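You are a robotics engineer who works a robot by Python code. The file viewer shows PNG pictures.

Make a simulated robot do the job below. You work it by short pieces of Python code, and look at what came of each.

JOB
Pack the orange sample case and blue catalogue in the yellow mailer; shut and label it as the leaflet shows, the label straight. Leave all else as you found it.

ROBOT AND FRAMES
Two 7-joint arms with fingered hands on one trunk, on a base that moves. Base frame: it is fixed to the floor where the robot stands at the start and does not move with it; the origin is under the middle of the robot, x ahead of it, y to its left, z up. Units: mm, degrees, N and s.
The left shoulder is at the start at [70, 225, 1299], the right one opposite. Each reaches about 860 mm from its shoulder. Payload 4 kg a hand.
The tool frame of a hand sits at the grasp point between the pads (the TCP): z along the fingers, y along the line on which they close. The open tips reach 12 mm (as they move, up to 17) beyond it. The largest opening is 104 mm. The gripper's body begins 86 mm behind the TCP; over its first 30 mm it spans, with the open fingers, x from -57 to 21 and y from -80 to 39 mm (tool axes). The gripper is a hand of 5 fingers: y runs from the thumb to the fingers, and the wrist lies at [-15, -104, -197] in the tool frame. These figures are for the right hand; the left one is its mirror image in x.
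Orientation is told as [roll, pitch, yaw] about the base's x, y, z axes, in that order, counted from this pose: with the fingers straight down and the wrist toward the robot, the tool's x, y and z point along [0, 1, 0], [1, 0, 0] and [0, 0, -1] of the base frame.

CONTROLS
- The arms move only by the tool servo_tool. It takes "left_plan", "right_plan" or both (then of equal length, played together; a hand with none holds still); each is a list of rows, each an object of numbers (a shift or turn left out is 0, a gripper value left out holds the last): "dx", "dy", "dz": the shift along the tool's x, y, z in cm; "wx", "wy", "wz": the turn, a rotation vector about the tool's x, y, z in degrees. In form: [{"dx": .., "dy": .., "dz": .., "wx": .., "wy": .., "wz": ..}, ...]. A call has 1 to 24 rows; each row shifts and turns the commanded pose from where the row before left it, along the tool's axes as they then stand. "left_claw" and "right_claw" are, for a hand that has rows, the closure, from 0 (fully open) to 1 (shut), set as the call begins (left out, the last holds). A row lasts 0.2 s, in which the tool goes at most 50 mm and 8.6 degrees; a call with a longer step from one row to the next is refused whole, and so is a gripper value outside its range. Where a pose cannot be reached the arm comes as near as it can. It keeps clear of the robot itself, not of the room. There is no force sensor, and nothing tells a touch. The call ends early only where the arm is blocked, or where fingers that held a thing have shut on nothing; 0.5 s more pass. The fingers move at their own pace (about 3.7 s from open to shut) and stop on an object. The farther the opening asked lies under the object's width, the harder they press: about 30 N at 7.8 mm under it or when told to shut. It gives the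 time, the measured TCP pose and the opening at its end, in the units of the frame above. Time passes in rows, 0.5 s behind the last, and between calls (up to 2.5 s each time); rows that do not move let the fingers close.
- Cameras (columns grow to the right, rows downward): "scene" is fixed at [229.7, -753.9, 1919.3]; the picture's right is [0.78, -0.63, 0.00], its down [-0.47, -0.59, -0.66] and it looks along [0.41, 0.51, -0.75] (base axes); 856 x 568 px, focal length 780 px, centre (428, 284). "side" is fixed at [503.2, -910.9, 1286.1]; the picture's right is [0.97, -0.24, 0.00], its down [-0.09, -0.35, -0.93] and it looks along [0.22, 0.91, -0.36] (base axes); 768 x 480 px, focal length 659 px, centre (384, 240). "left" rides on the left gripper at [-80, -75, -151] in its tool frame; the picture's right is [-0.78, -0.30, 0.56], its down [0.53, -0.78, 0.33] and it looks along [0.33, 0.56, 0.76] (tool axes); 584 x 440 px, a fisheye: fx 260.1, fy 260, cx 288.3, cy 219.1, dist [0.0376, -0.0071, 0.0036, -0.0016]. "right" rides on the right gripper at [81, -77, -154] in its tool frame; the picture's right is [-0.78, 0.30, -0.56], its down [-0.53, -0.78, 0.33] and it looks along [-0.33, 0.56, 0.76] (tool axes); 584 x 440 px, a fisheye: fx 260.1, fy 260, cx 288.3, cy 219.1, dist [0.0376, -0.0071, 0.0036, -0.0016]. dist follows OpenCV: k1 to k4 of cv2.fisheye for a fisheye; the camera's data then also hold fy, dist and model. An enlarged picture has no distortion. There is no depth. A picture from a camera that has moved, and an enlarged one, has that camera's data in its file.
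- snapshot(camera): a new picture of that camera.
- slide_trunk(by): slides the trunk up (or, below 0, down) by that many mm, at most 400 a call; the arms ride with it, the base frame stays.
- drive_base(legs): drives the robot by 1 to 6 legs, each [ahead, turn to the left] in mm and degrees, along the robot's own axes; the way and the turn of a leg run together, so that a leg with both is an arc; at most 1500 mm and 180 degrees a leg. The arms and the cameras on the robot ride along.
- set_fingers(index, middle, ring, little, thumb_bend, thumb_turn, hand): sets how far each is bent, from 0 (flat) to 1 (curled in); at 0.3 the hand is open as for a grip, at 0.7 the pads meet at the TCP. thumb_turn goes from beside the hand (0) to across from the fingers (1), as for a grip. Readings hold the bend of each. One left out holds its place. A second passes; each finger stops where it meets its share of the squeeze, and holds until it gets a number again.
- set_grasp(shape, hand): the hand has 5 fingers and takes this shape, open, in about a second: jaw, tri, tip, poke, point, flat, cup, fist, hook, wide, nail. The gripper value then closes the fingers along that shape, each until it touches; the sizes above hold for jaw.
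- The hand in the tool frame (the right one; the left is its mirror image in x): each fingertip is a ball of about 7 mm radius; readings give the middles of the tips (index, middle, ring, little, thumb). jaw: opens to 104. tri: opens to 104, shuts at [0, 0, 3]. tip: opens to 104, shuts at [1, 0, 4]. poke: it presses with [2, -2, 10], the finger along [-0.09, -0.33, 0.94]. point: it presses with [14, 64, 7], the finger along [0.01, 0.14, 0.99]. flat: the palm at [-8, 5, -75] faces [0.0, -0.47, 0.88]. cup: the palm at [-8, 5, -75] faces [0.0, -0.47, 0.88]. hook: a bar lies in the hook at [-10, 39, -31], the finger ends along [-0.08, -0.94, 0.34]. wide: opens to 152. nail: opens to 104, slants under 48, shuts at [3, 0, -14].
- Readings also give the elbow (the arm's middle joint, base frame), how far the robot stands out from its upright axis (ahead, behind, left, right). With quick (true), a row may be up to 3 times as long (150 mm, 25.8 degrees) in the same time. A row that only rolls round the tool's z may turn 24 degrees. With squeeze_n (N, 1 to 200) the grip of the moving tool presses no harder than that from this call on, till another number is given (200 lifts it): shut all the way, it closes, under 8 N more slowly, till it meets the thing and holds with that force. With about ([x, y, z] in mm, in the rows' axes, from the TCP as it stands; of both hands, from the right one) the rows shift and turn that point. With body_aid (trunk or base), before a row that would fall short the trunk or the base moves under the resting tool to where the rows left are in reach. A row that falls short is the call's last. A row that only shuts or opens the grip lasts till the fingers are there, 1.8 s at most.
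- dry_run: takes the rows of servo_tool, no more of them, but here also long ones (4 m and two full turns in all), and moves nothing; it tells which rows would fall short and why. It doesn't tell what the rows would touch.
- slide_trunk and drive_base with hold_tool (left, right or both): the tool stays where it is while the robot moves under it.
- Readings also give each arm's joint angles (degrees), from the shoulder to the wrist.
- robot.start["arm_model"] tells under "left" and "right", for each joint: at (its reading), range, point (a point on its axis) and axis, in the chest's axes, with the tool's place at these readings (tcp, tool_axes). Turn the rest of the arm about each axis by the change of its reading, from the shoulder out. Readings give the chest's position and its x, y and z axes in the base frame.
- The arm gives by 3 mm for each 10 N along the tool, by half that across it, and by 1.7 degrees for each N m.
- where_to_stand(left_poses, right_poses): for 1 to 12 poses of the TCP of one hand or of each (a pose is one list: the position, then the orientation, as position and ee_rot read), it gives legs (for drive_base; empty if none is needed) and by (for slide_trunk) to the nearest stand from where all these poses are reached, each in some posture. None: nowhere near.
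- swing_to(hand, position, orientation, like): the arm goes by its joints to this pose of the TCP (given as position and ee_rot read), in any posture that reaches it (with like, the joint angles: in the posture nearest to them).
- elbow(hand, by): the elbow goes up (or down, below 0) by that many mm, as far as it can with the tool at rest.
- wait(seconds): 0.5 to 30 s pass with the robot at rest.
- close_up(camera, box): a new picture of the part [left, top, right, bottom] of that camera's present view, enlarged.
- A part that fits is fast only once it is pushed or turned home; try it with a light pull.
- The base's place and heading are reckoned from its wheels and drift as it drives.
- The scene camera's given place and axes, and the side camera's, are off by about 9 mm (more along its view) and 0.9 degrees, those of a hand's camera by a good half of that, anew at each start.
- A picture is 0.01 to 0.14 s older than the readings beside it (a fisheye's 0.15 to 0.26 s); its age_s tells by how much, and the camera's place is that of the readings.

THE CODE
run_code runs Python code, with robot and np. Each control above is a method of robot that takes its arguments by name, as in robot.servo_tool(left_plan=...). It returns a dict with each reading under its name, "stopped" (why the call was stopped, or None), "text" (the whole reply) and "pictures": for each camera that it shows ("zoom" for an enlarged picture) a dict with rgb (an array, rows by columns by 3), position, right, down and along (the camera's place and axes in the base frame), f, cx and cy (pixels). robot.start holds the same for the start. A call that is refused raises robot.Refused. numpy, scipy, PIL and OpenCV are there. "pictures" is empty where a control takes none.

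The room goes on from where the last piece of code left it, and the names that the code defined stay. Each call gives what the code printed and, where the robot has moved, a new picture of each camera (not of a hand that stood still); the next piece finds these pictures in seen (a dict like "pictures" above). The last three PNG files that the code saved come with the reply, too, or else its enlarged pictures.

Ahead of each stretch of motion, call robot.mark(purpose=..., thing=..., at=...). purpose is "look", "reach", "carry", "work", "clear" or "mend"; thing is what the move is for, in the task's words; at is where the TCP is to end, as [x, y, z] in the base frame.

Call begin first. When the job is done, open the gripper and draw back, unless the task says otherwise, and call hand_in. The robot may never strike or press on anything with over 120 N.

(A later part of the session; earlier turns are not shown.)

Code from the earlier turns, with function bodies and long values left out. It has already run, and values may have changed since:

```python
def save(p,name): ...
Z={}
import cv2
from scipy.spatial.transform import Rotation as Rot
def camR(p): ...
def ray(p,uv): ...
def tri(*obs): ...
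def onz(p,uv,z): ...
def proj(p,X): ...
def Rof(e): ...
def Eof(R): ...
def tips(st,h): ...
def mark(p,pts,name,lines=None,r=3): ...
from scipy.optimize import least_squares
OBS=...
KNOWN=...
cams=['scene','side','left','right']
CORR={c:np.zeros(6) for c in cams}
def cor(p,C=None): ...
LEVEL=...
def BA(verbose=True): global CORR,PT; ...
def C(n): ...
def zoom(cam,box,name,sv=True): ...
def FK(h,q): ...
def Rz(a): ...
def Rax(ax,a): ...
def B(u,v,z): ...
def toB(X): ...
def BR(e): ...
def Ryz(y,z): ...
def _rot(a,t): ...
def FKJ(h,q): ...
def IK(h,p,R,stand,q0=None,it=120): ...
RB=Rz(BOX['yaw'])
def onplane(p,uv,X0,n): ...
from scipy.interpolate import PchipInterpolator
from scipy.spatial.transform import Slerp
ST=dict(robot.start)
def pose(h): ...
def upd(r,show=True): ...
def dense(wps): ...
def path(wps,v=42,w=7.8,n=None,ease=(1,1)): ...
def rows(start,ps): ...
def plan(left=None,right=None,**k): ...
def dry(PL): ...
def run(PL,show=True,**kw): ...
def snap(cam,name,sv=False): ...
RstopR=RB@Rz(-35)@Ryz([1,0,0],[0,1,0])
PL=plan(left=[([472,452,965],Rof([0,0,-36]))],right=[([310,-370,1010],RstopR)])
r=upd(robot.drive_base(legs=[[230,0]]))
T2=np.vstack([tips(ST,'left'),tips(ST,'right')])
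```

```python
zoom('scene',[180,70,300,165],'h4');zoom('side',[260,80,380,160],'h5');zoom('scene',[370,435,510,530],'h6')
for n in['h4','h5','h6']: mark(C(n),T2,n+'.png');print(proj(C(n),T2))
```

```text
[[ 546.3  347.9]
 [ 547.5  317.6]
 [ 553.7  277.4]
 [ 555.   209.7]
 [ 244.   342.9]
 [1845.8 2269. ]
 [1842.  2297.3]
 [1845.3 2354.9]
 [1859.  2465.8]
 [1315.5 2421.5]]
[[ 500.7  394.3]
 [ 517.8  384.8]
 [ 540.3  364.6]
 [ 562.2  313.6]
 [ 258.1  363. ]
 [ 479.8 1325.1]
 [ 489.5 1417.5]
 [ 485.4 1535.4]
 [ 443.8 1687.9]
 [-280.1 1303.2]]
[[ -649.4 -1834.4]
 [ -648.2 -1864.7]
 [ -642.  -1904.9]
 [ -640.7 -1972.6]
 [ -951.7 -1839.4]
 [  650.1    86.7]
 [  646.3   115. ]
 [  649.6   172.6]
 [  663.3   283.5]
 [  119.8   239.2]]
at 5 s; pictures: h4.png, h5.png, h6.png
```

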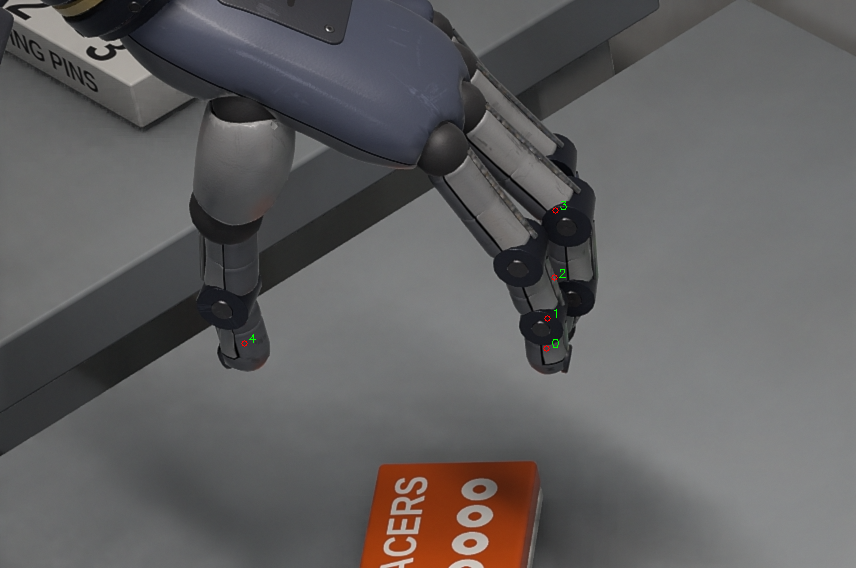

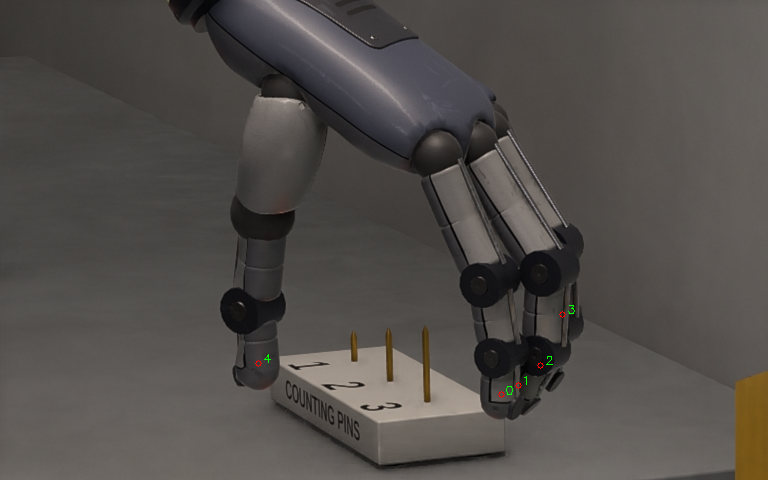

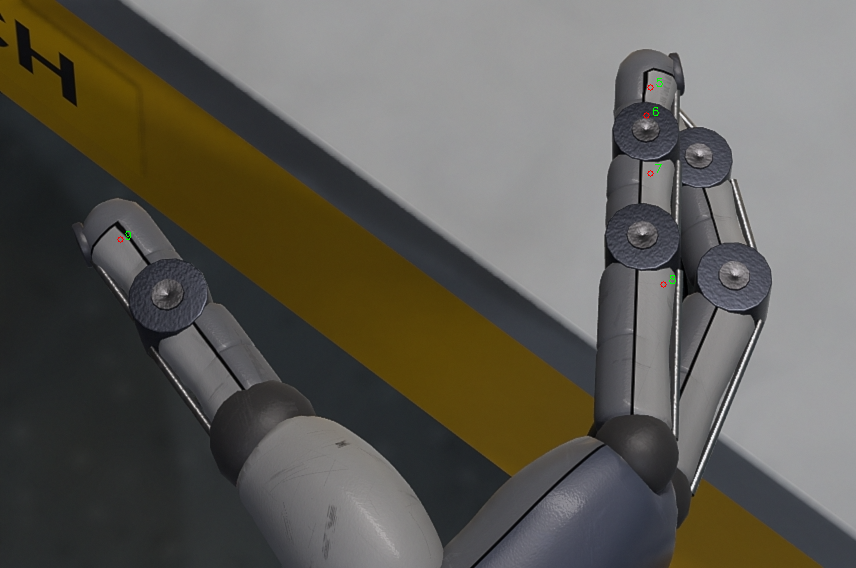

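```python
OBS['lab1'].append(('h2',82,418));OBS['lab2'].append(('h2',69,290));OBS['lab3'].append(('h2',378,156))
OBS['lab4']=[('t1',47,130),('h2',443,304)]
OBS['cat1'].append(('h3',243,478));OBS['cat2'].append(('h3',116,463));OBS['catdot'].append(('h3',200,435))
OBS['cat3']=[('cat_l',373,315),('h3',406,254)]
OBS['ring1']=[('case',432,350),('h1',348,280)];OBS['ring5']=[('case',459,190),('h1',196,360)]
LEVEL[2].append('lab4');LEVEL[3].append('cat3');LEVEL.append(['ring1','ring5'])
NK0=len(KNOWN)
KNOWN+=[(T2[4],'h4',246,348),(T2[0],'h4',547,352),(T2[4],'h5',259,369),(T2[0],'h5',501,397),(T2[5],'h6',647,80),(T2[9],'h6',117,233),(T2[0],'h1',111,80),(T2[1],'h1',64,117),(T2[2],'h1',6,142)]
EP={'cat_l':0,'box_l':0,'g1':0,'g3':0,'g4':0,'box_r':1,'g2':1,'g5':1,'g6':1,'h1':2,'h2':2,'h3':2}
def BA2(verbose=True):
    global CORR,PT,EPC
    names=list(OBS);ne=max(EP.values())+1;o=27+6*ne
    x0=np.concatenate([CORR[c] for c in cams]+[np.zeros(3+6*ne)]+[tri(*[(cor(Z[n]),(u,v)) for n,u,v in OBS[k]])[0] for k in names])
    nd={}
    def nrm(n,u,v):
        if (n,u,v) not in nd: nd[n,u,v]=camR(Z[n]).T@ray(Z[n],(u,v))[1]
        return nd[n,u,v]
    used={n for k in OBS for n,_,_ in OBS[k]}|{k[1] for k in KNOWN}
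    def f(x,show=False):
        Cc={c:x[6*i:6*i+6] for i,c in enumerate(cams)};P=dict(zip(names,x[o:].reshape(-1,3)));dr=x[24:27];E=x[27:o].reshape(-1,6)
        Rd=Rz(dr[2]);D=lambda X:Rd@(X-[230,0,0])+[230+dr[0],dr[1],0]
        Q0={n:cor(Z[n],Cc) for n in used};Q0={n:(q['position'],camR(q)) for n,q in Q0.items()};Q=dict(Q0)
        for n in used:
            if n in EP:
                e=E[EP[n]];p,R=Q0[n];p=p+e[:3];R=Rot.from_rotvec(np.radians(e[3:])).as_matrix()@R
                Q[n]=(D(p),Rd@R) if EP[n]<2 else (p,R)
        r=[dr/[3,3,.3],(E/[.8,.8,.8,.15,.15,.15]).ravel()]
        for k in names:
            es=[np.cross(P[k]-Q[n][0],Q[n][1]@nrm(n,u,v)) for n,u,v in OBS[k]];r+=[a/0.4 for a in es]
            if show: print(k,P[k],[round(float(np.linalg.norm(a)),1) for a in es])
        for i,(X,n,u,v) in enumerate(KNOWN):
            if n not in EP and i<NK0: X=D(X)
            e=np.cross(X-Q0[n][0],Q0[n][1]@nrm(n,u,v));r.append(e/1.2)
            if show: print(n,round(float(np.linalg.norm(e)),1),end='; ')
        for c in cams: r.append(Cc[c]/((1 if c in('scene','side') else .55)*np.array([6,6,15,.55,.55,.55])))
        for L in LEVEL:
            z=np.array([P[k][2] for k in L]);r.append((z-z.mean())/0.3)
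        if show: print('\ndrift',dr,np.round(E,2).tolist())
        return np.concatenate(r)
    s=least_squares(f,x0,loss='soft_l1',f_scale=2)
    CORR={c:s.x[6*i:6*i+6] for i,c in enumerate(cams)};PT=dict(zip(names,s.x[o:].reshape(-1,3)))
    f(s.x,verbose);print({c:np.round(CORR[c],2).tolist() for c in cams})
BA2()
print('case',(PT['ring1']+PT['ring5'])/2)
z=PT['ring1'][2]-.7
c=np.array([onz(C('case'),uv,z) for uv in [(313,154),(543,149),(508,393),(266,398)]]);print(c,c.mean(0))
c=np.array([onz(C('h1'),uv,z) for uv in [(144,332),(371,207),(457,371)]]);print(c,(c[0]+c[2])/2)
print('cat4',onz(C('h3'),(255,266),PT['cat1'][2]),onz(C('h3'),(406,254),PT['cat1'][2]),'leaflet',onz(C('h3'),(381,160),851),onz(C('h3'),(24,312),852))
```

```text
FLt [603.1  -5.4 922.8] [0.2, 0.2, 0.4, 0.6]
FLb [604.1  -6.5 851.1] [0.2, 0.1, 0.3]
FRt [ 655.1 -238.3  922.6] [0.1, 0.0, 0.4, 0.4]
FRb [ 654.8 -237.2  851. ] [0.5, 0.4, 0.1]
BRt [ 806.1 -204.6  922.6] [0.4, 0.1, 0.4]
BLt [753.   27.9 922.8] [0.4, 0.4, 0.3, 0.4]
sp1 [759.1  -3.3 909.3] [0.3, 0.4, 0.3, 0.2]
sp2 [684.5   3.4 918.1] [0.1, 0.1]
sp3 [ 781.4 -105.3  882.7] [0.1, 0.2, 0.2, 0.2]
inBL [751.8  17.7 855.2] [1.3, 0.2, 0.7]
lidTL [ 756.2   15.7 1072. ] [0.1, 0.1]
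wingL [ 742.5   76.5 1042.5] [0.3, 0.5, 0.2]
wsp [ 752.4   25.6 1042. ] [0.0, 0.0]
wingR [ 815.6 -252.1 1042.5] [0.0, 0.0, 0.1]
lidTR [ 802.7 -191.6 1071.9] [0.2, 0.4, 0.5]
lab1 [702.8 315.2 924.4] [0.2, 0.0, 0.3]
lab2 [740.2 249.  924.4] [0.3, 0.3, 0.6]
lab3 [641.7 192.  924.1] [0.2, 0.3, 0.2]
lfBR [ 911.5 -443.6  853.5] [0.2, 0.3, 0.3, 0.3]
lfTL [ 982.5   -4.8 1112.8] [0.1, 0.1]
cat1 [813.1 146.5 859.9] [0.2, 0.1, 0.2]
cat2 [884.5 130.8 860. ] [0.1, 0.3, 0.2]
catdot [845.3 122.  860.2] [0.3, 0.1, 0.2]
lab4 [604.  258.  924.3] [0.1, 0.0]
cat3 [791.8  44.1 860. ] [0.1, 0.1]
ring1 [699.2 434.4 867.1] [0.1, 0.1]
ring5 [733.  480.2 867.3] [0.3, 0.2]
f1 0.8; f1 1.7; f2 2.1; f2 1.3; f3 1.1; f3 1.9; f3 0.6; f3 0.1; f3 0.1; g1 0.6; g1 0.8; g1 0.7; g1 2.1; g2 1.0; g2 0.5; g2 0.7; g2 2.1; h4 0.8; h4 0.4; h5 1.4; h5 0.6; h6 1.1; h6 0.9; h1 0.4; h1 0.4; h1 0.6; 
drift [ 0.5 -0.1 -0. ] [[0.19, 0.55, 0.23, 0.0, 0.05, 0.23], [-0.52, 0.27, -0.01, -0.04, 0.08, 0.07], [-1.36, -0.15, -0.17, -0.05, 0.08, -0.1]]
{'scene': [-8.54, 0.16, 18.36, 0.07, -0.08, -0.31], 'side': [1.58, 9.67, 7.75, -0.18, 0.17, -0.19], 'left': [-3.05, 1.78, -15.03, -0.26, 0.08, -0.34], 'right': [2.05, -0.45, -1.52, -0.03, 0.1, -0.47]}
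case [716.1 457.3 867.2]
[[713.1 515.  866.4]
 [756.9 482.6 866.4]
 [705.6 411.1 866.4]
 [661.2 444.2 866.4]] [709.2 463.2 866.4]
[[757.6 482.9 866.4]
 [705.1 411.9 866.4]
 [661.8 443.4 866.4]] [709.7 463.1 866.4]
cat4 [866.4  29.8 859.9] [794.1  44.8 859.9] leaflet [836.8 -28.2 851. ] [1022.2    6.8  852. ]
at 5 s; pictures: none, as the robot has not moved
```

```python
BOX=dict(c=np.r_[np.mean([PT[k] for k in('FLt','FRt','BRt','BLt')],0)[:2],0],yaw=12.6);RB=Rz(BOX['yaw']);print(BOX)
Rc=Rof([0,0,-36]);pc=np.array([709.5,463.1,864.5])-6*Rc[:,0]
robot.mark(purpose='reach',thing='orange sample case',at=pc.tolist())
run(plan(left=[(pc+[0,0,40],Rc),(pc,Rc)],v=30))
r=upd(robot.servo_tool(left_plan=[{'dx':0}],left_claw=1.0,squeeze_n=12));print(r['left_fingertips'])
zoom('left',[220,170,380,340],'i1')
```

```text
{'c': array([ 704.3, -105.1,    0. ]), 'yaw': 12.6}
t 6.7 stopped None
  left [707.3, 457.8, 867.1] B [125.7 548.7 867.1] [-0.1, 0.2, -36.0] open 84.1 q [2.3, 44.8, 7.9, 81.8, 72.2, -67.7, -52.4] el [330.2, 457.7, 1069.0]
  right [535.9, -371.5, 1010.0] B [-222.5 -223.3 1010. ] [90.0, -0.3, -22.6] open 103.7 q [-33.2, 11.7, 46.8, 104.4, 122.0, -70.4, -2.7] el [132.4, -309.2, 1023.8]
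  err left [ 1.3 -0.4  2.6]
t 9.0 stopped None
  left [706.0, 459.0, 866.0] B [124.7 550.1 866. ] [-0.1, 0.2, -36.0] open 47.4 q [2.2, 44.8, 8.0, 81.8, 72.3, -67.7, -52.4] el [327.5, 458.6, 1068.7]
  right [535.9, -371.4, 1010.0] B [-222.4 -223.2 1010. ] [90.0, -0.3, -22.6] open 103.7 q [-33.2, 11.7, 46.8, 104.4, 122.0, -70.4, -2.7] el [132.4, -309.2, 1023.8]
[[-5.6, 29.3, 3.7], [11.2, 30.1, 3.2], [27.8, 28.5, -0.8], [43.2, 25.3, -11.9], [-0.4, -34.9, 3.7]]
at 9 s; pictures: scene, left, side, i1.png
```

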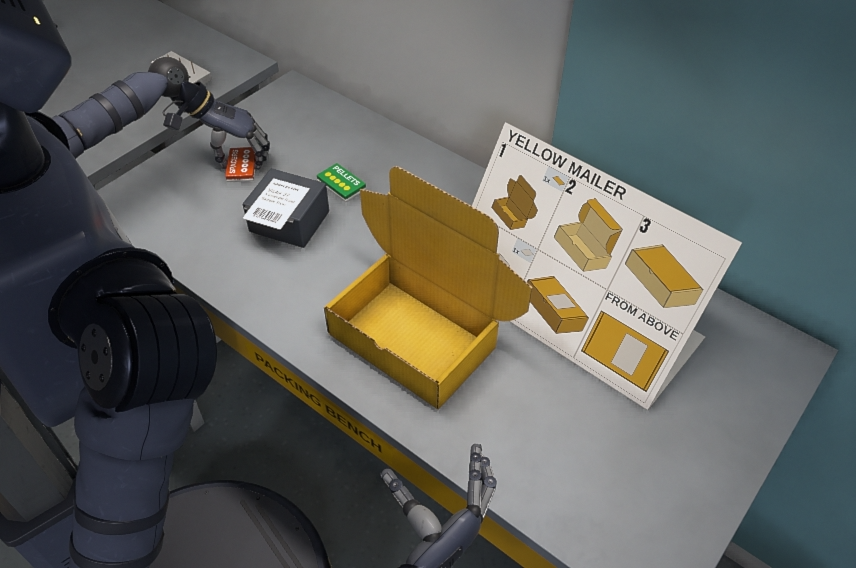

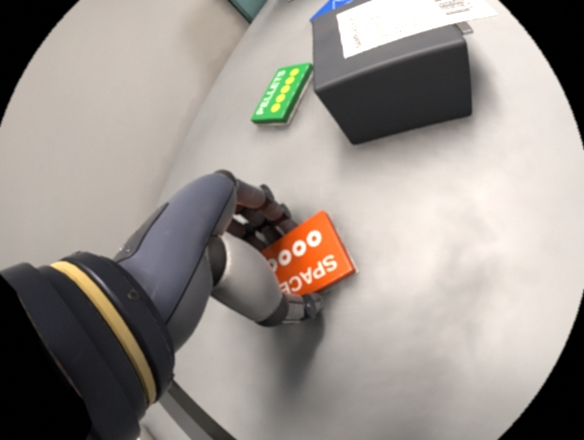

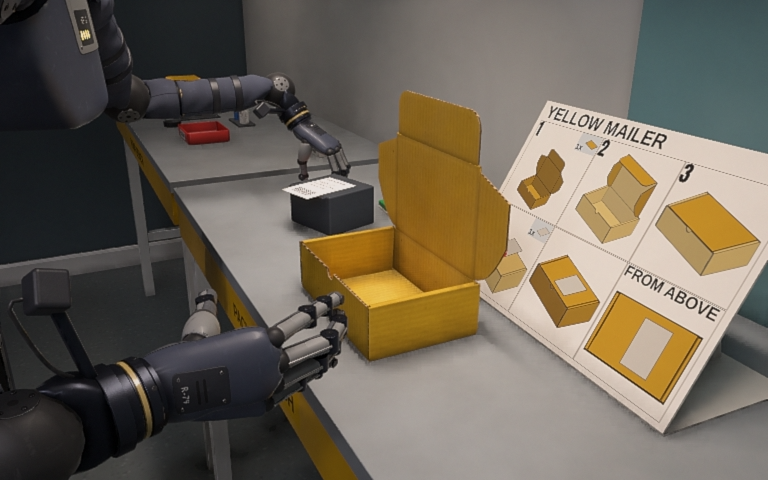

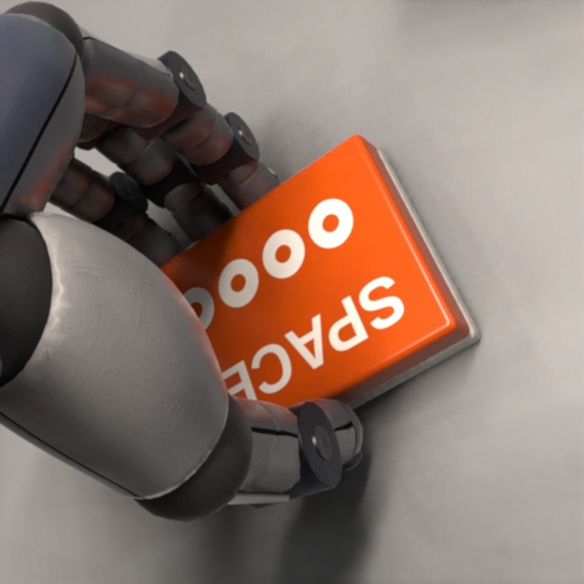

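```python
from scipy.spatial import cKDTree
def seg(a,b,r0,r1=None,n=8):
    t=np.linspace(0,1,n)[:,None];return np.c_[np.array(a)*(1-t)+np.array(b)*t,r0*(1-t)+(r0 if r1 is None else r1)*t]
def handmodel(h,ft=None):
    ft=np.array(ST[h+'_fingertips'] if ft is None else ft,float).copy()
    if h=='right': ft[:,0]*=-1
    M={};mcp=np.array([[-9,30,-79],[10,33,-80],[27,30,-80],[43,24,-84]],float)
    for i,n in enumerate(['index','middle','ring','little']):
        d=ft[i]-mcp[i];L=np.linalg.norm(d);Lf=[88,92,88,74][i];nn=np.array([0,d[2],-d[1]])/L
        pip=mcp[i]+d*.52+nn*min(np.sqrt(max(Lf**2-L**2,0))/2,30)
        M[n]=np.vstack([seg(mcp[i],pip,11,10),seg(pip,ft[i],10,7)])
    tm=(np.array([-2,-25,-95])+ft[4])/2+[0,-2,-3]
    M['thumb']=seg(tm,ft[4],11,7.5);M['thenar']=seg([-2,-28,-90],tm,21,13)
    M['palm']=np.vstack([seg([x,22,-88],[x*.8+3,-40,-120],14,20) for x in(-8,9,26,42)])
    ax=np.array([0,.6,.8]);e2=np.array([0,.8,-.6]);w=np.array([15,-104,-197])
    M['wrist']=np.vstack([[*(w+ax*s+32*(np.cos(a)*np.array([1,0,0])+np.sin(a)*e2)),14] for s in(45,60,78) for a in np.linspace(0,6.28,16)]+[[*w,42]])
    M['cam']=np.vstack([[-84,-84,-168,25],seg([-75,-84,-168],[-25,-72,-155],10)])
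    if h=='right':
        for k in M: M[k]=M[k]*[-1,1,1,1]
    return M
def quad(o,a,b,d=3):
    a=np.array(a,float);b=np.array(b,float);s,t=np.meshgrid(np.linspace(0,1,int(np.linalg.norm(a)/d)+2),np.linspace(0,1,int(np.linalg.norm(b)/d)+2));return np.array(o)+s.reshape(-1,1)*a+t.reshape(-1,1)*b
def cuboid(o,a,b,c,d=3):
    o,a,b,c=[np.array(x,float) for x in(o,a,b,c)];return np.vstack([quad(o,a,c,d),quad(o,b,c,d),quad(o+a,b,c,d),quad(o+b,a,c,d),quad(o+c,a,b,d)])
WING=np.array([(0,2.5),(14,5.5),(26.5,14),(39.4,27),(50.5,44),(62.5,65.5),(62.5,120.5),(0,144)]);FLAP=np.array([(-102,0),(-102,45),(-98,56),(-85,63.5),(85,63.5),(98,56),(102,45),(102,0)])
def fill(poly,d=3):
    g=np.array([(x,y) for x in np.arange(poly[:,0].min(),poly[:,0].max(),d) for y in np.arange(poly[:,1].min(),poly[:,1].max(),d) if cv2.pointPolygonTest(poly.astype(np.float32),(float(x),float(y)),False)>0])
    return np.vstack([g]+[np.linspace(poly[i-1],poly[i],int(np.linalg.norm(poly[i]-poly[i-1])/2)+2) for i in range(len(poly))])
WF,FF=fill(WING),fill(FLAP);HU,HZ,LL,LW=76.5,921.5,150,106
def lidax(phi): a=np.radians(phi);return np.array([-np.sin(a),0,np.cos(a)]),np.array([-np.cos(a),0,-np.sin(a)])   # along lid, inward normal
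V_=np.array([0,1.,0])
def wingpts(phi,th,sg,ws):
    s,n=lidax(phi);t=np.radians(th);ws=np.atleast_2d(ws);return np.array([HU,sg*LW,HZ])+ws[:,1:2]*s+ws[:,:1]*(sg*np.cos(t)*V_+np.sin(t)*n)
def flappts(phi,th,va):
    va=np.atleast_2d(va);return np.array([HU,0,HZ])+LL*lidax(phi)[0]+va[:,:1]*V_+va[:,1:2]*lidax(phi+th)[0]
def W_(P): return BOX['c']+np.array(P)@Rz(BOX['yaw']).T
def obstacles(phi=0,tl=0,tr=0,tf=0):
    O={'walls':W_(np.vstack([cuboid([-77,109,851],[154,0,0],[0,10,0],[0,0,72]),cuboid([-77,-119,851],[154,0,0],[0,10,0],[0,0,72]),quad([-76,-119,851],[0,238,0],[0,0,71]),quad([76,-119,851],[0,238,0],[0,0,71])])),
     'lid':W_(quad([HU,-LW,HZ],[0,2*LW,0],LL*lidax(phi)[0])),'wingL':W_(wingpts(phi,tl,1,WF)),'wingR':W_(wingpts(phi,tr,-1,WF)),'flap':W_(flappts(phi,tf,FF)),
     'disp':cuboid([680,188,851],[95,54,0],[-60,105,0],[0,0,73]),'leaflet':quad([837,-28,851],[74,-416,0],[145,23,262],6),
     'green':cuboid([780,225,851],[75,0,0],[0,105,0],[0,0,17],5)}
    if LABEL_ON: O['label']=quad(PT['lab3'],PT['lab2']-PT['lab3'],PT['lab4']-PT['lab3'])
    return {k:cKDTree(v) for k,v in O.items()}
LABEL_ON=True
def clear(h,ps,O,ft=None,lim=25,extra=None,show=True):
    M=handmodel(h,ft);best={}
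    if extra is not None: M['load']=extra
    nm=sum([[k]*len(M[k]) for k in M],[]);S=np.vstack(list(M.values()))
    for i,(p,R) in enumerate(ps):
        X=S[:,:3]@R.T+p;D={k:O[k].query(X,distance_upper_bound=90)[0]-S[:,3] for k in O}
        D['table']=np.where(toB(X)[:,0]>-149-S[:,3],X[:,2]-851-S[:,3],999)
        for k,d in D.items():
            j=d.argmin()
            if d[j]<best.get(k,(lim,))[0]: best[k]=(round(float(d[j]),1),nm[j],i)
    if show: print(h,best)
    return best
def handgap(pl,pr,fl=None,fr=None):
    out=(999,)
    ML,MR=handmodel('left',fl),handmodel('right',fr);nl=sum([[k]*len(ML[k]) for k in ML],[]);nr=sum([[k]*len(MR[k]) for k in MR],[]);A=np.vstack(list(ML.values()));Bq=np.vstack(list(MR.values()))
    for i in range(max(len(pl),len(pr))):
        a=pl[min(i,len(pl)-1)];b=pr[min(i,len(pr)-1)]
        d=np.linalg.norm((A[:,:3]@a[1].T+a[0])[:,None]-(Bq[:,:3]@b[1].T+b[0])[None],axis=2)-A[:,3:]-Bq[:,3];j,k=np.unravel_index(d.argmin(),d.shape)
        if d[j,k]<out[0]: out=(round(float(d[j,k]),1),nl[j],nr[k],i)
    return out
print('green',[onz(C('items'),uv,867) for uv in[(545,197),(633,143),(760,237),(673,293)]])
O0=obstacles()
Rp=BR([0,0,-90]);p0,R0_=pose('left')
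wp=[(p0+[-2,-3,50],R0_),(B(85,470,965),BR([0,0,-58])),(B(-15,220,975),BR([0,0,-80])),(B(-8,25,962),Rp),(B(-4,-3,915),Rp),(B(-4,-3,869),Rp)]
PL=plan(left=wp,v=48,ease=(1,1.5));clear('left',PL['left'],O0,extra=np.c_[quad([-38,-30,15],[87,0,0],[0,54,0],10),np.zeros(len(quad([-38,-30,15],[87,0,0],[0,54,0],10)))]);dry(PL);
```

```text
green [array([803.6, 332.1, 867. ]), array([856.8, 338.5, 867. ]), array([865. , 248.3, 867. ]), array([812.7, 242.1, 867. ])]
left {'table': (3.0, 'load', 16), 'flap': (19.6, 'wrist', 14), 'lid': (19.5, 'wrist', 15), 'wingL': (23.7, 'wrist', 16)}
17 rows; every row is in reach
left fingertips at the last pose, as now bent (base frame): [[701.0, -140.0, 866.0], [718.0, -137.0, 866.0], [734.0, -132.0, 870.0], [748.0, -125.0, 882.0], [692.0, -76.0, 867.0]]
at 9 s; pictures: scene, side
```

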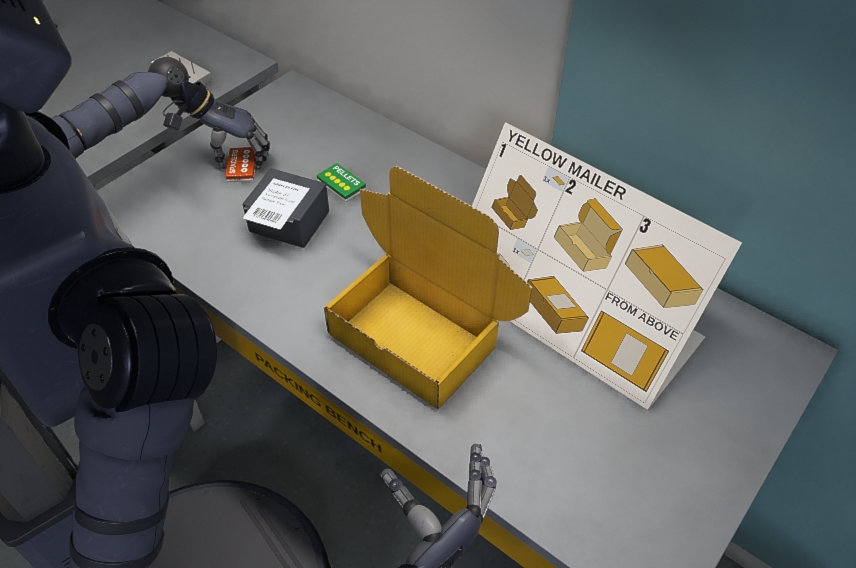

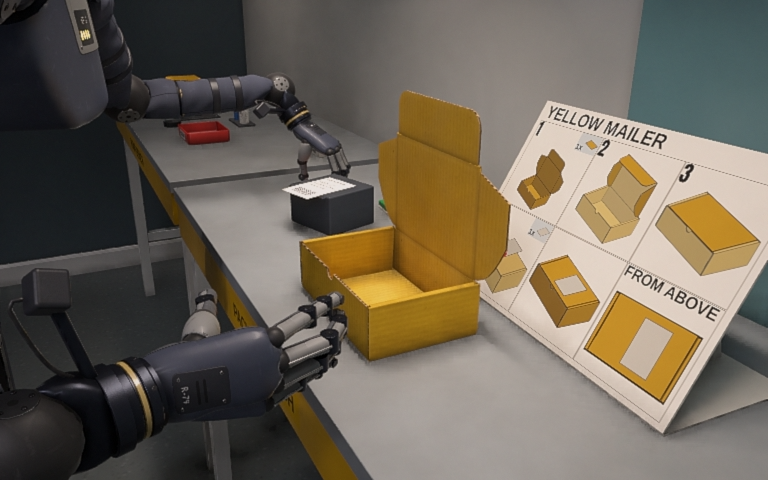

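```python
robot.mark(purpose='carry',thing='orange sample case',at=wp[-1][0].tolist())
run(PL)
zoom('left',[200,150,440,380],'j1')
```

```text
t 13.0 stopped None
  left [699.4, -111.0, 869.5] B [ -6.1  -4.7 869.5] [0.4, -0.2, -77.4] open 46.7 q [33.9, 4.4, -52.8, 82.0, 45.4, -65.9, -27.3] el [493.5, 231.6, 1034.4]
  right [535.9, -371.7, 1009.9] B [-222.5 -223.4 1009.9] [90.0, -0.3, -22.6] open 103.7 q [-33.2, 11.7, 46.8, 104.5, 122.0, -70.4, -2.7] el [132.4, -309.2, 1023.8]
  err left [-1.7 -2.1  0.5]
at 13 s; pictures: scene, left, side, j1.png
```

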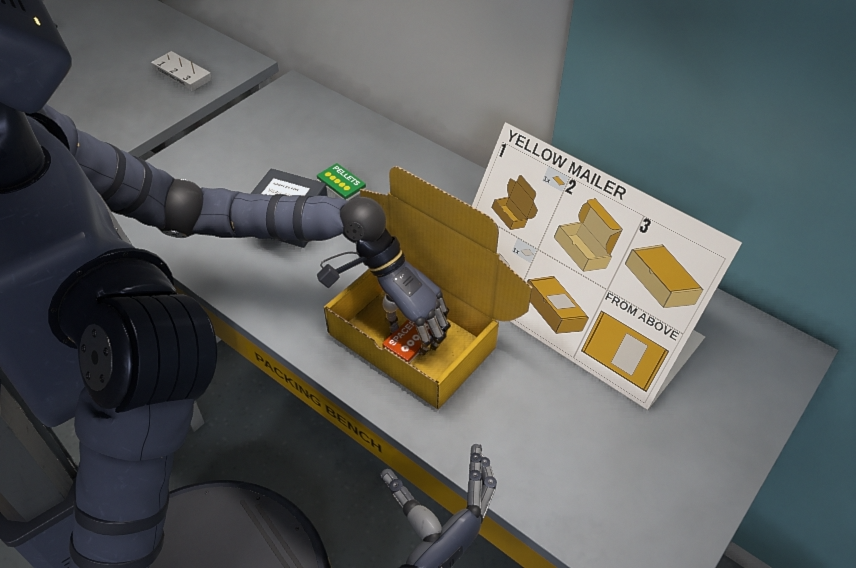

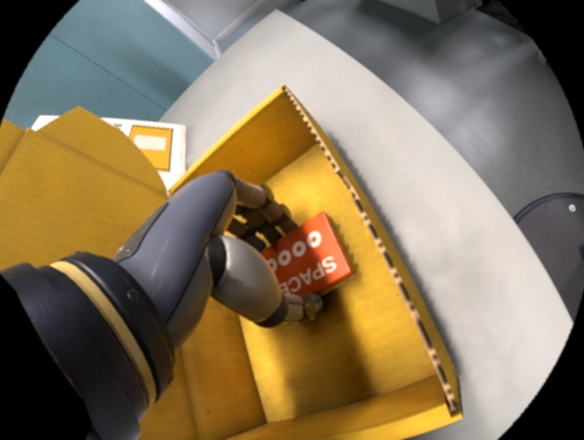

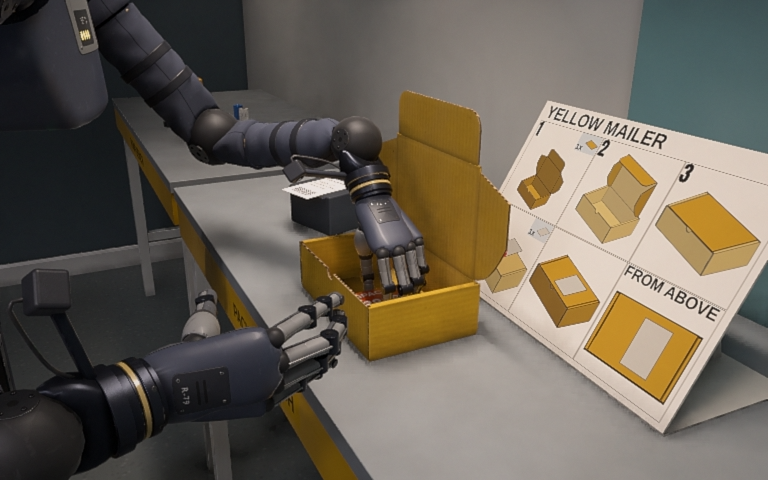

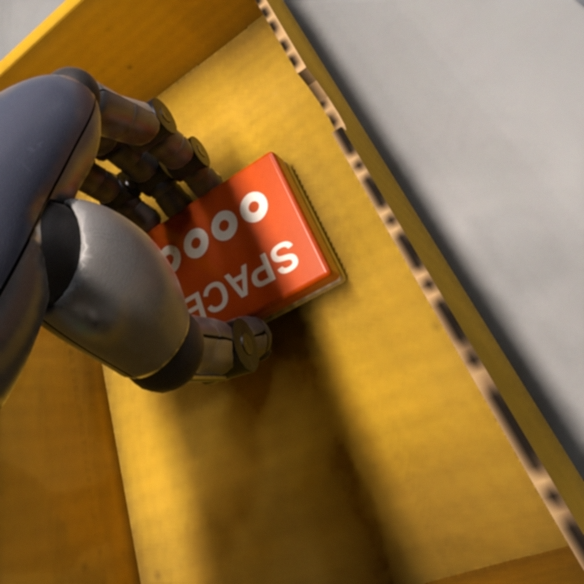

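```python
robot.mark(purpose='clear',thing='orange sample case',at=list(ST['left_position']))
r=upd(robot.set_grasp(shape='wide',hand='left'));print(r['left_fingertips'],r['left_bend'])
catc=(PT['cat2']+PT['cat3'])/2;Rk=Rof([0,0,-102]);pk=np.r_[catc[:2],861]-6*Rk[:,0];print(pk,toB(pk))
p0,R0_=pose('left')
wp=[(p0+[0,0,55],R0_),(B(-12,90,965),Rp),(B(5,245,970),BR([0,0,-97])),(B(85,278,965),BR([0,0,-106])),(pk-55*Rk[:,1]+[0,0,85],Rk),(pk+[0,0,40],Rk)]
PL=plan(left=wp,v=48,ease=(1,1.5))
ftw=[[-6,68,0],[11,68,0],[28,68,-4],[43,65,-24],[0,-68,-2]]
clear('left',PL['left'][:5],O0);clear('left',PL['left']+[(pk,Rk)],O0,ft=ftw);dry(PL);
```

```text
t 13.9 stopped None
  left [699.5, -111.2, 869.6] B [ -6.   -4.9 869.6] [0.4, -0.3, -77.4] open 145.9 q [33.9, 4.4, -52.8, 82.0, 45.4, -65.9, -27.3] el [493.5, 231.6, 1034.4]
  right [535.9, -371.7, 1009.9] B [-222.5 -223.4 1009.9] [90.0, -0.3, -22.6] open 103.7 q [-33.2, 11.7, 46.8, 104.5, 122.0, -70.4, -2.7] el [132.4, -309.2, 1023.8]
[[-5.5, 79.7, -12.3], [10.3, 81.0, -12.2], [26.7, 76.3, -12.4], [45.9, 72.3, -31.2], [-1.3, -81.0, -12.1]] [0.16, 0.17, 0.18, 0.07, 0.0, 1.0]
[832.2  88.7 861. ] [167.1 161.2 861. ]
left {'walls': (16.2, 'middle', 0), 'lid': (22.5, 'wrist', 0), 'flap': (23.0, 'wrist', 1)}
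left {'lid': (22.5, 'wrist', 0), 'flap': (23.0, 'wrist', 1), 'table': (3.0, 'index', 15)}
15 rows; every row is in reach
left fingertips at the last pose, as now bent (base frame): [[811.0, 13.0, 913.0], [827.0, 8.0, 913.0], [844.0, 9.0, 913.0], [863.0, 9.0, 933.0], [850.0, 170.0, 913.0]]
at 14 s; pictures: scene, left, side
```

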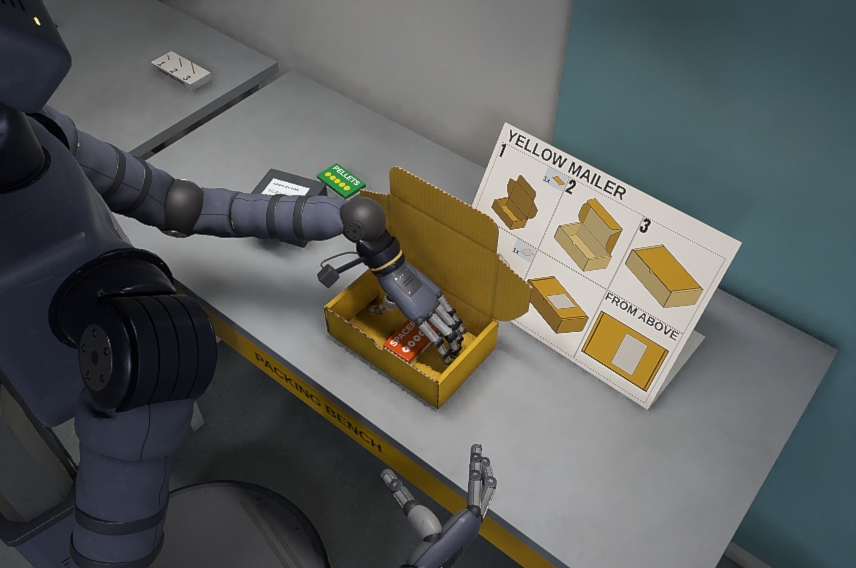

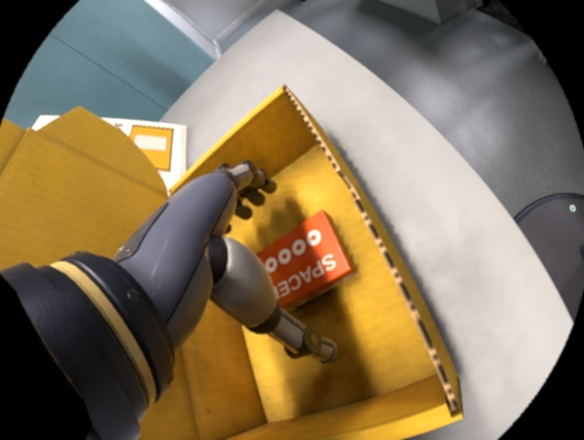

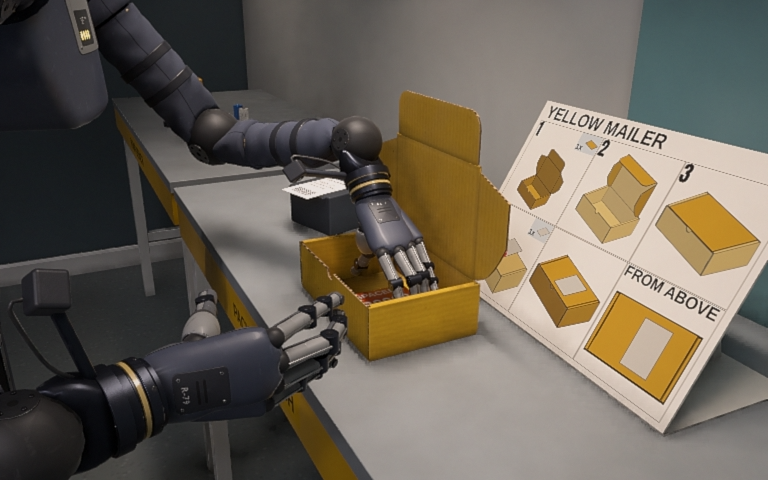

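```python
robot.mark(purpose='reach',thing='blue catalogue',at=pk.tolist())
r=run(PL,left_claw=0.2);print(r['left_fingertips'],r['left_bend'])
zoom('left',[220,150,420,370],'k1');zoom('scene',[320,250,510,415],'k2')
cat=np.array([PT['cat1'],PT['cat2'],PT['cat2']+PT['cat3']-PT['cat1'],PT['cat3']]);mark(C('k1'),np.vstack([tips(ST,'left'),cat]),'k1.png');print(proj(C('k1'),cat))
```

```text
t 17.4 stopped None
  left [833.2, 91.8, 902.0] B [168.7 164.  902. ] [-0.1, -0.1, -102.0] open 121.5 q [54.3, 12.1, -41.8, 45.9, 76.3, -84.9, -85.2] el [572.5, 278.8, 1120.3]
  right [536.0, -371.8, 1009.8] B [-222.4 -223.6 1009.8] [90.0, -0.3, -22.6] open 103.7 q [-33.2, 11.7, 46.7, 104.3, 122.0, -70.5, -2.8] el [132.4, -309.2, 1023.8]
  err left [1.  3.1 1. ]
[[-6.1, 67.5, -1.8], [10.8, 67.7, -0.7], [27.3, 68.4, -5.0], [43.1, 66.2, -24.7], [-0.5, -68.2, -4.0]] [0.25, 0.25, 0.24, 0.18, 0.0, 0.98]
[[394.8 378.2]
 [220.6 457.1]
 [150.6 225.8]
 [277.9 142.4]]
at 17 s; pictures: scene, left, side, k2.png, k1.png
```

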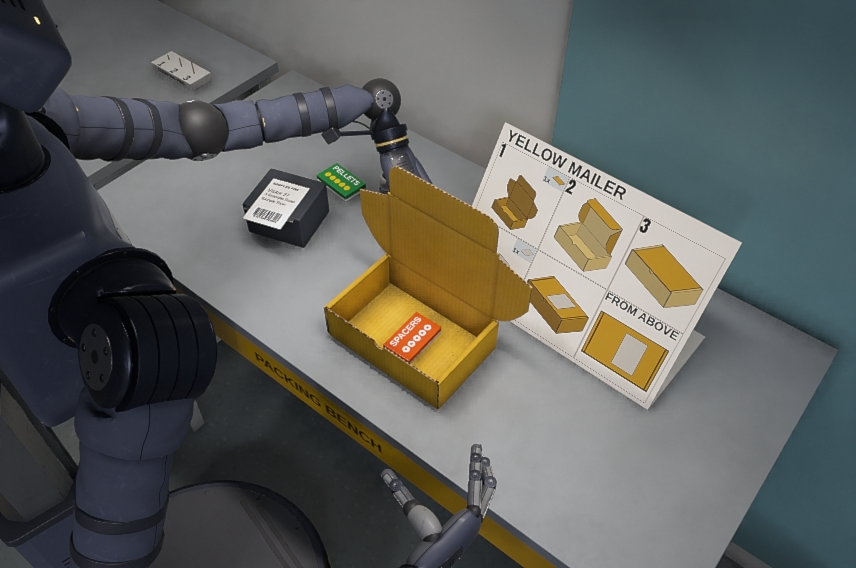

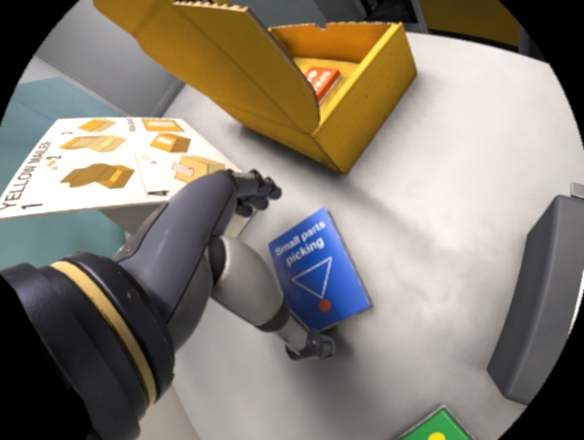

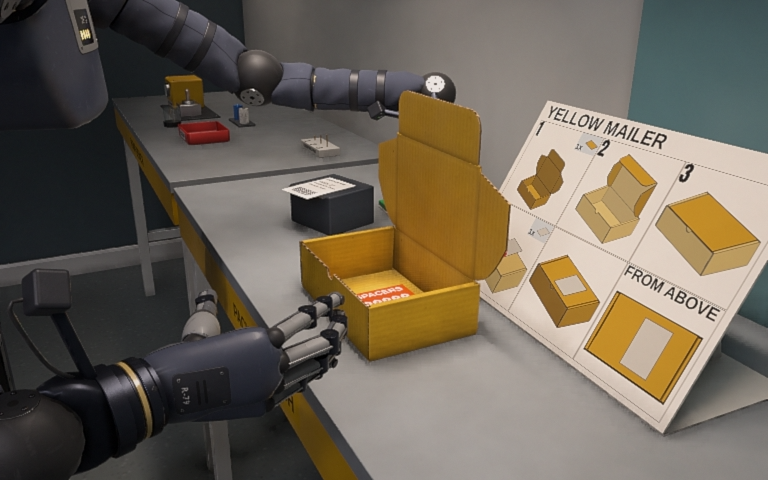

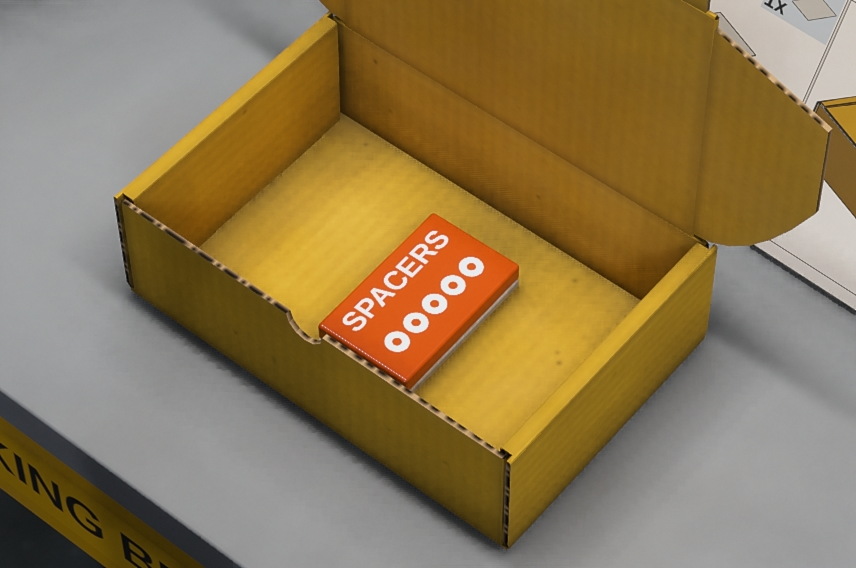

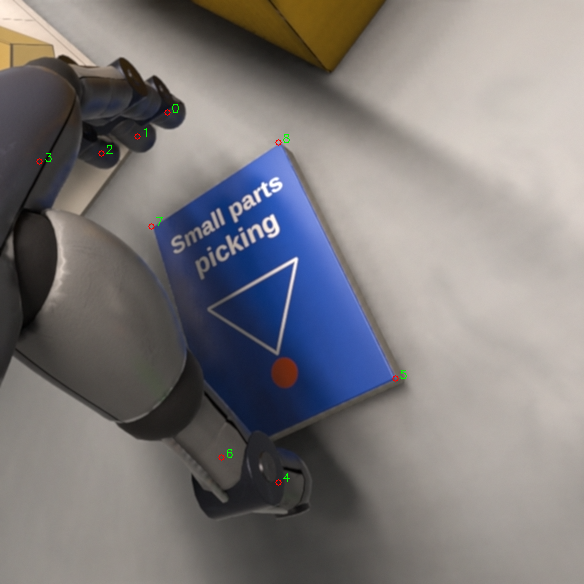

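```python
zoom('left',[130,110,250,205],'p4')
print([onz(C('k1'),uv,860) for uv in[(394,378),(282,143),(154,226)]],[toB(onz(C('k2'),uv,870)) for uv in[(433,213),(519,264),(408,378),(319,325)]])
Rk2=Rk@Rax([1,0,0],-0.8);print((Rk2@[0,-58,0])[2])
pk=np.array([832.0,88.8,859.8])
run(plan(left=[(pk,Rk2)],v=20))
```

```text
[array([813.3, 146.3, 860. ]), array([790.5,  45.8, 860. ]), array([861.7,  29.8, 860. ])] [array([ 42.7,  23.5, 870. ]), array([ 44.3, -29.4, 870. ]), array([-42. , -30.7, 870. ]), array([-44.9,  22.3, 870. ])]
-0.8098064596704256
t 18.7 stopped None
  left [830.1, 87.7, 858.6] B [164.8 160.7 858.6] [0.0, -0.8, -102.1] open 121.5 q [53.4, 9.0, -41.6, 36.8, 75.8, -80.9, -92.3] el [573.1, 264.6, 1114.4]
  right [535.9, -371.5, 1010.0] B [-222.5 -223.3 1010. ] [90.0, -0.3, -22.6] open 103.7 q [-33.2, 11.7, 46.7, 104.3, 122.0, -70.5, -2.8] el [132.4, -309.2, 1023.8]
  err left [-1.9 -1.1 -1.2]
at 19 s; pictures: scene, left, side, p4.png
```

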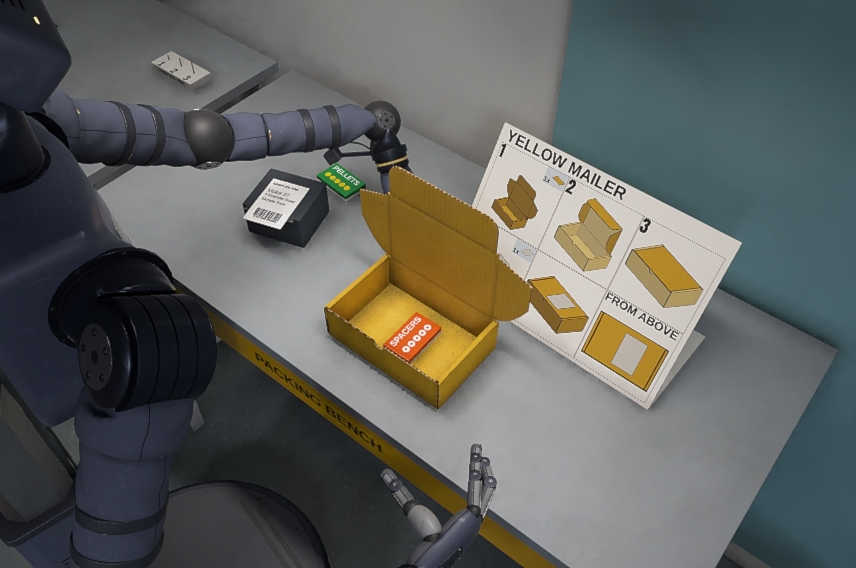

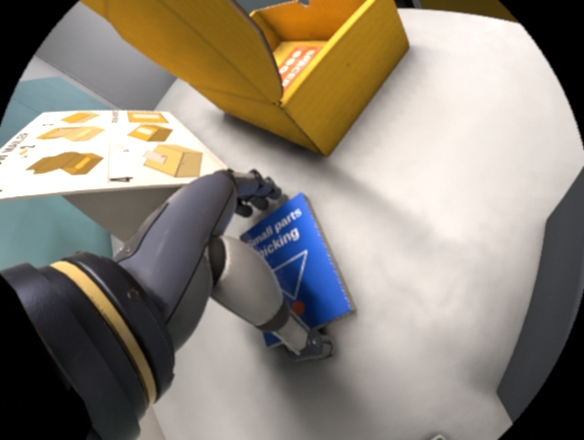

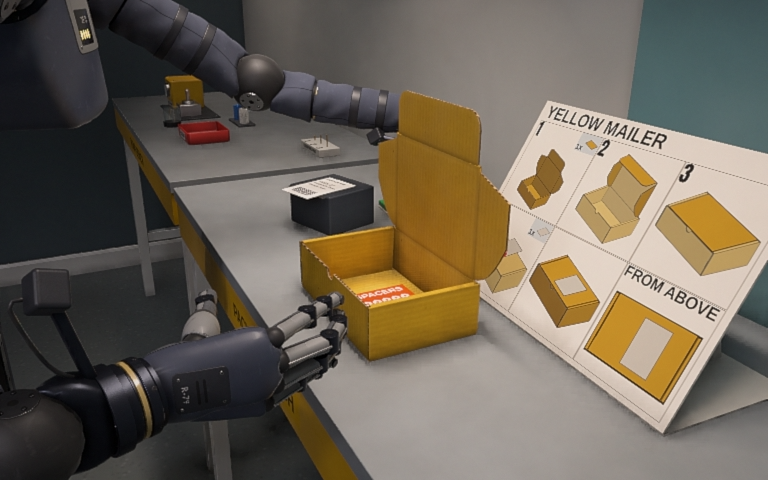

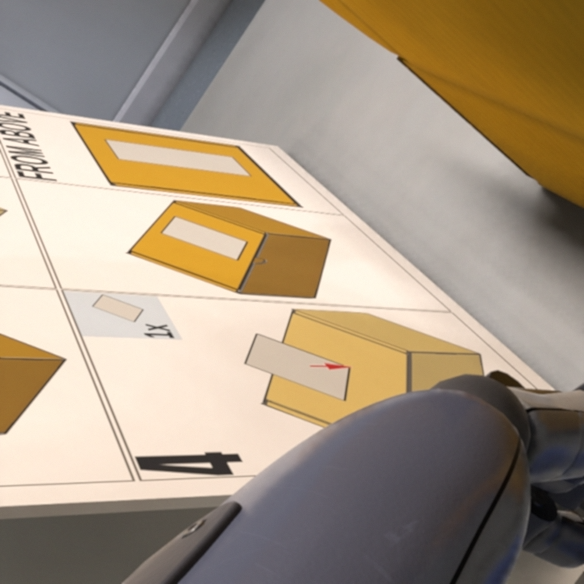

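```python
r=upd(robot.servo_tool(left_plan=[{'dx':0}],left_claw=0.45,squeeze_n=10));print(r['left_fingertips'],tips(ST,'left'))
zoom('left',[220,150,420,370],'k1')
```

```text
t 20.0 stopped None
  left [830.7, 88.1, 862.0] B [165.5 161.  862. ] [0.0, -0.8, -102.1] open 102.9 q [53.6, 9.0, -41.6, 36.8, 75.9, -81.1, -92.1] el [571.7, 262.4, 1116.3]
  right [535.4, -371.6, 1010.1] B [-223.  -223.2 1010.1] [90.0, -0.3, -22.6] open 103.7 q [-33.2, 11.7, 46.7, 104.3, 122.0, -70.5, -2.8] el [132.4, -309.2, 1023.8]
[[-6.3, 58.9, 2.2], [10.4, 57.4, 5.0], [27.1, 58.0, 0.0], [43.3, 54.8, -17.6], [-0.1, -59.1, 2.3]] [[812.2  31.8 860.6]
 [828.8  29.7 857.8]
 [845.   25.7 862.8]
 [861.6  25.7 880.4]
 [843.  145.9 858.9]]
at 20 s; pictures: scene, left, side, k1.png
```

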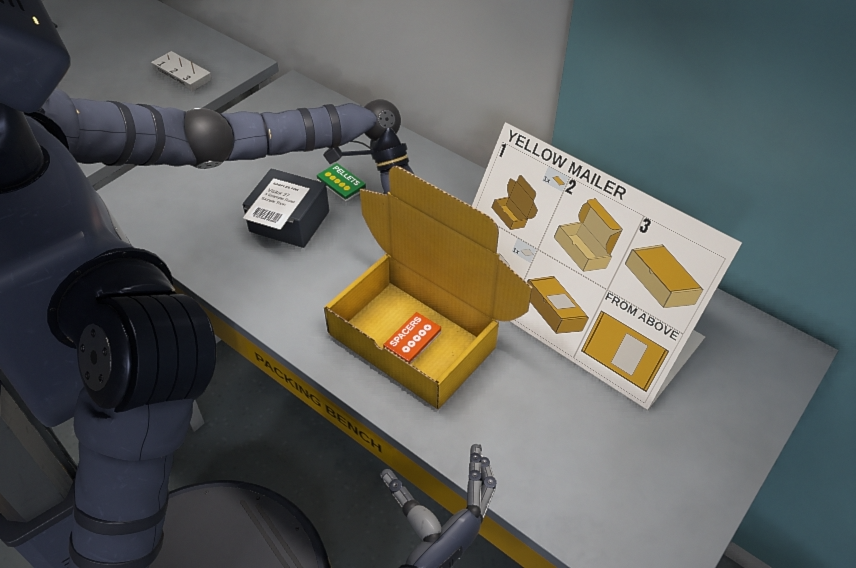

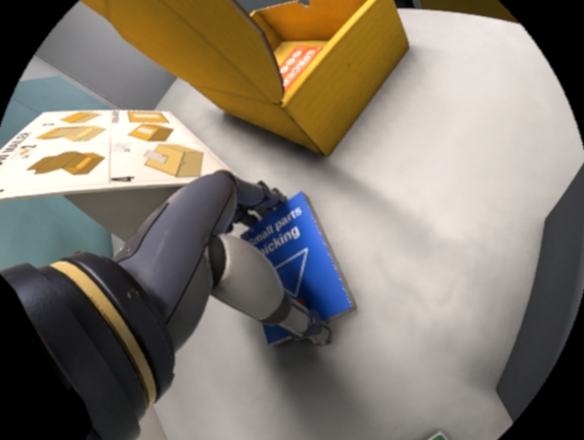

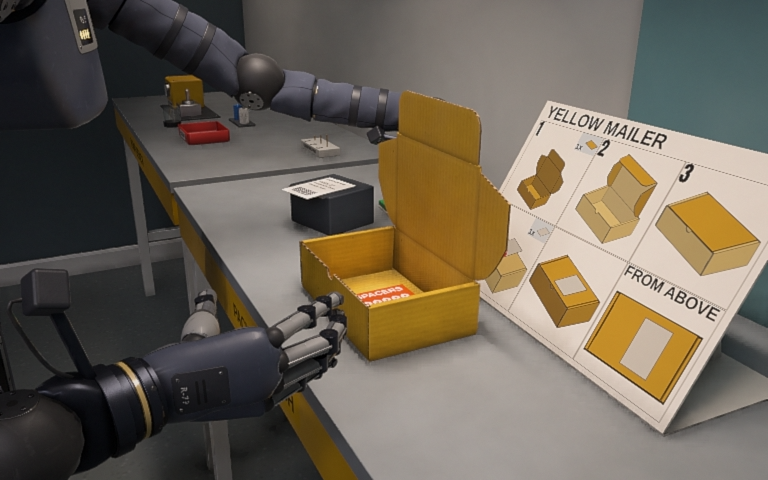

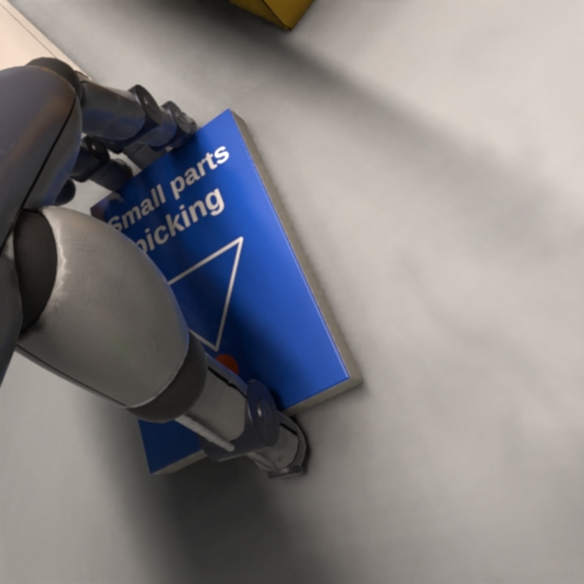

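```python
pdst=B(-6,-3,881)
robot.mark(purpose='carry',thing='blue catalogue',at=pdst.tolist())
p0,R0_=pose('left')
r=run(plan(left=[(p0+[0,0,20],R0_),(p0+[1,8,45],R0_)],v=18,ease=(1.5,0.5)));print(r['left_fingertips'])
zoom('left',[220,150,420,370],'k1')
```

```text
t 21.2 stopped None
  left [834.2, 96.5, 903.6] B [170.7 168.4 903.6] [0.0, -0.6, -102.0] open 101.9 q [54.0, 12.5, -40.6, 46.0, 76.0, -85.5, -85.8] el [569.3, 281.0, 1122.4]
  right [536.0, -371.6, 1010.0] B [-222.4 -223.4 1010. ] [90.0, -0.3, -22.6] open 103.7 q [-33.2, 11.7, 46.8, 104.3, 122.0, -70.5, -2.8] el [132.4, -309.2, 1023.8]
  err left [ 2.5  0.4 -3.4]
[[-6.0, 58.3, 2.9], [10.4, 57.4, 5.0], [26.9, 57.8, -1.0], [43.3, 54.8, -17.6], [0.2, -60.3, 1.9]]
at 21 s; pictures: scene, left, side, k1.png
```

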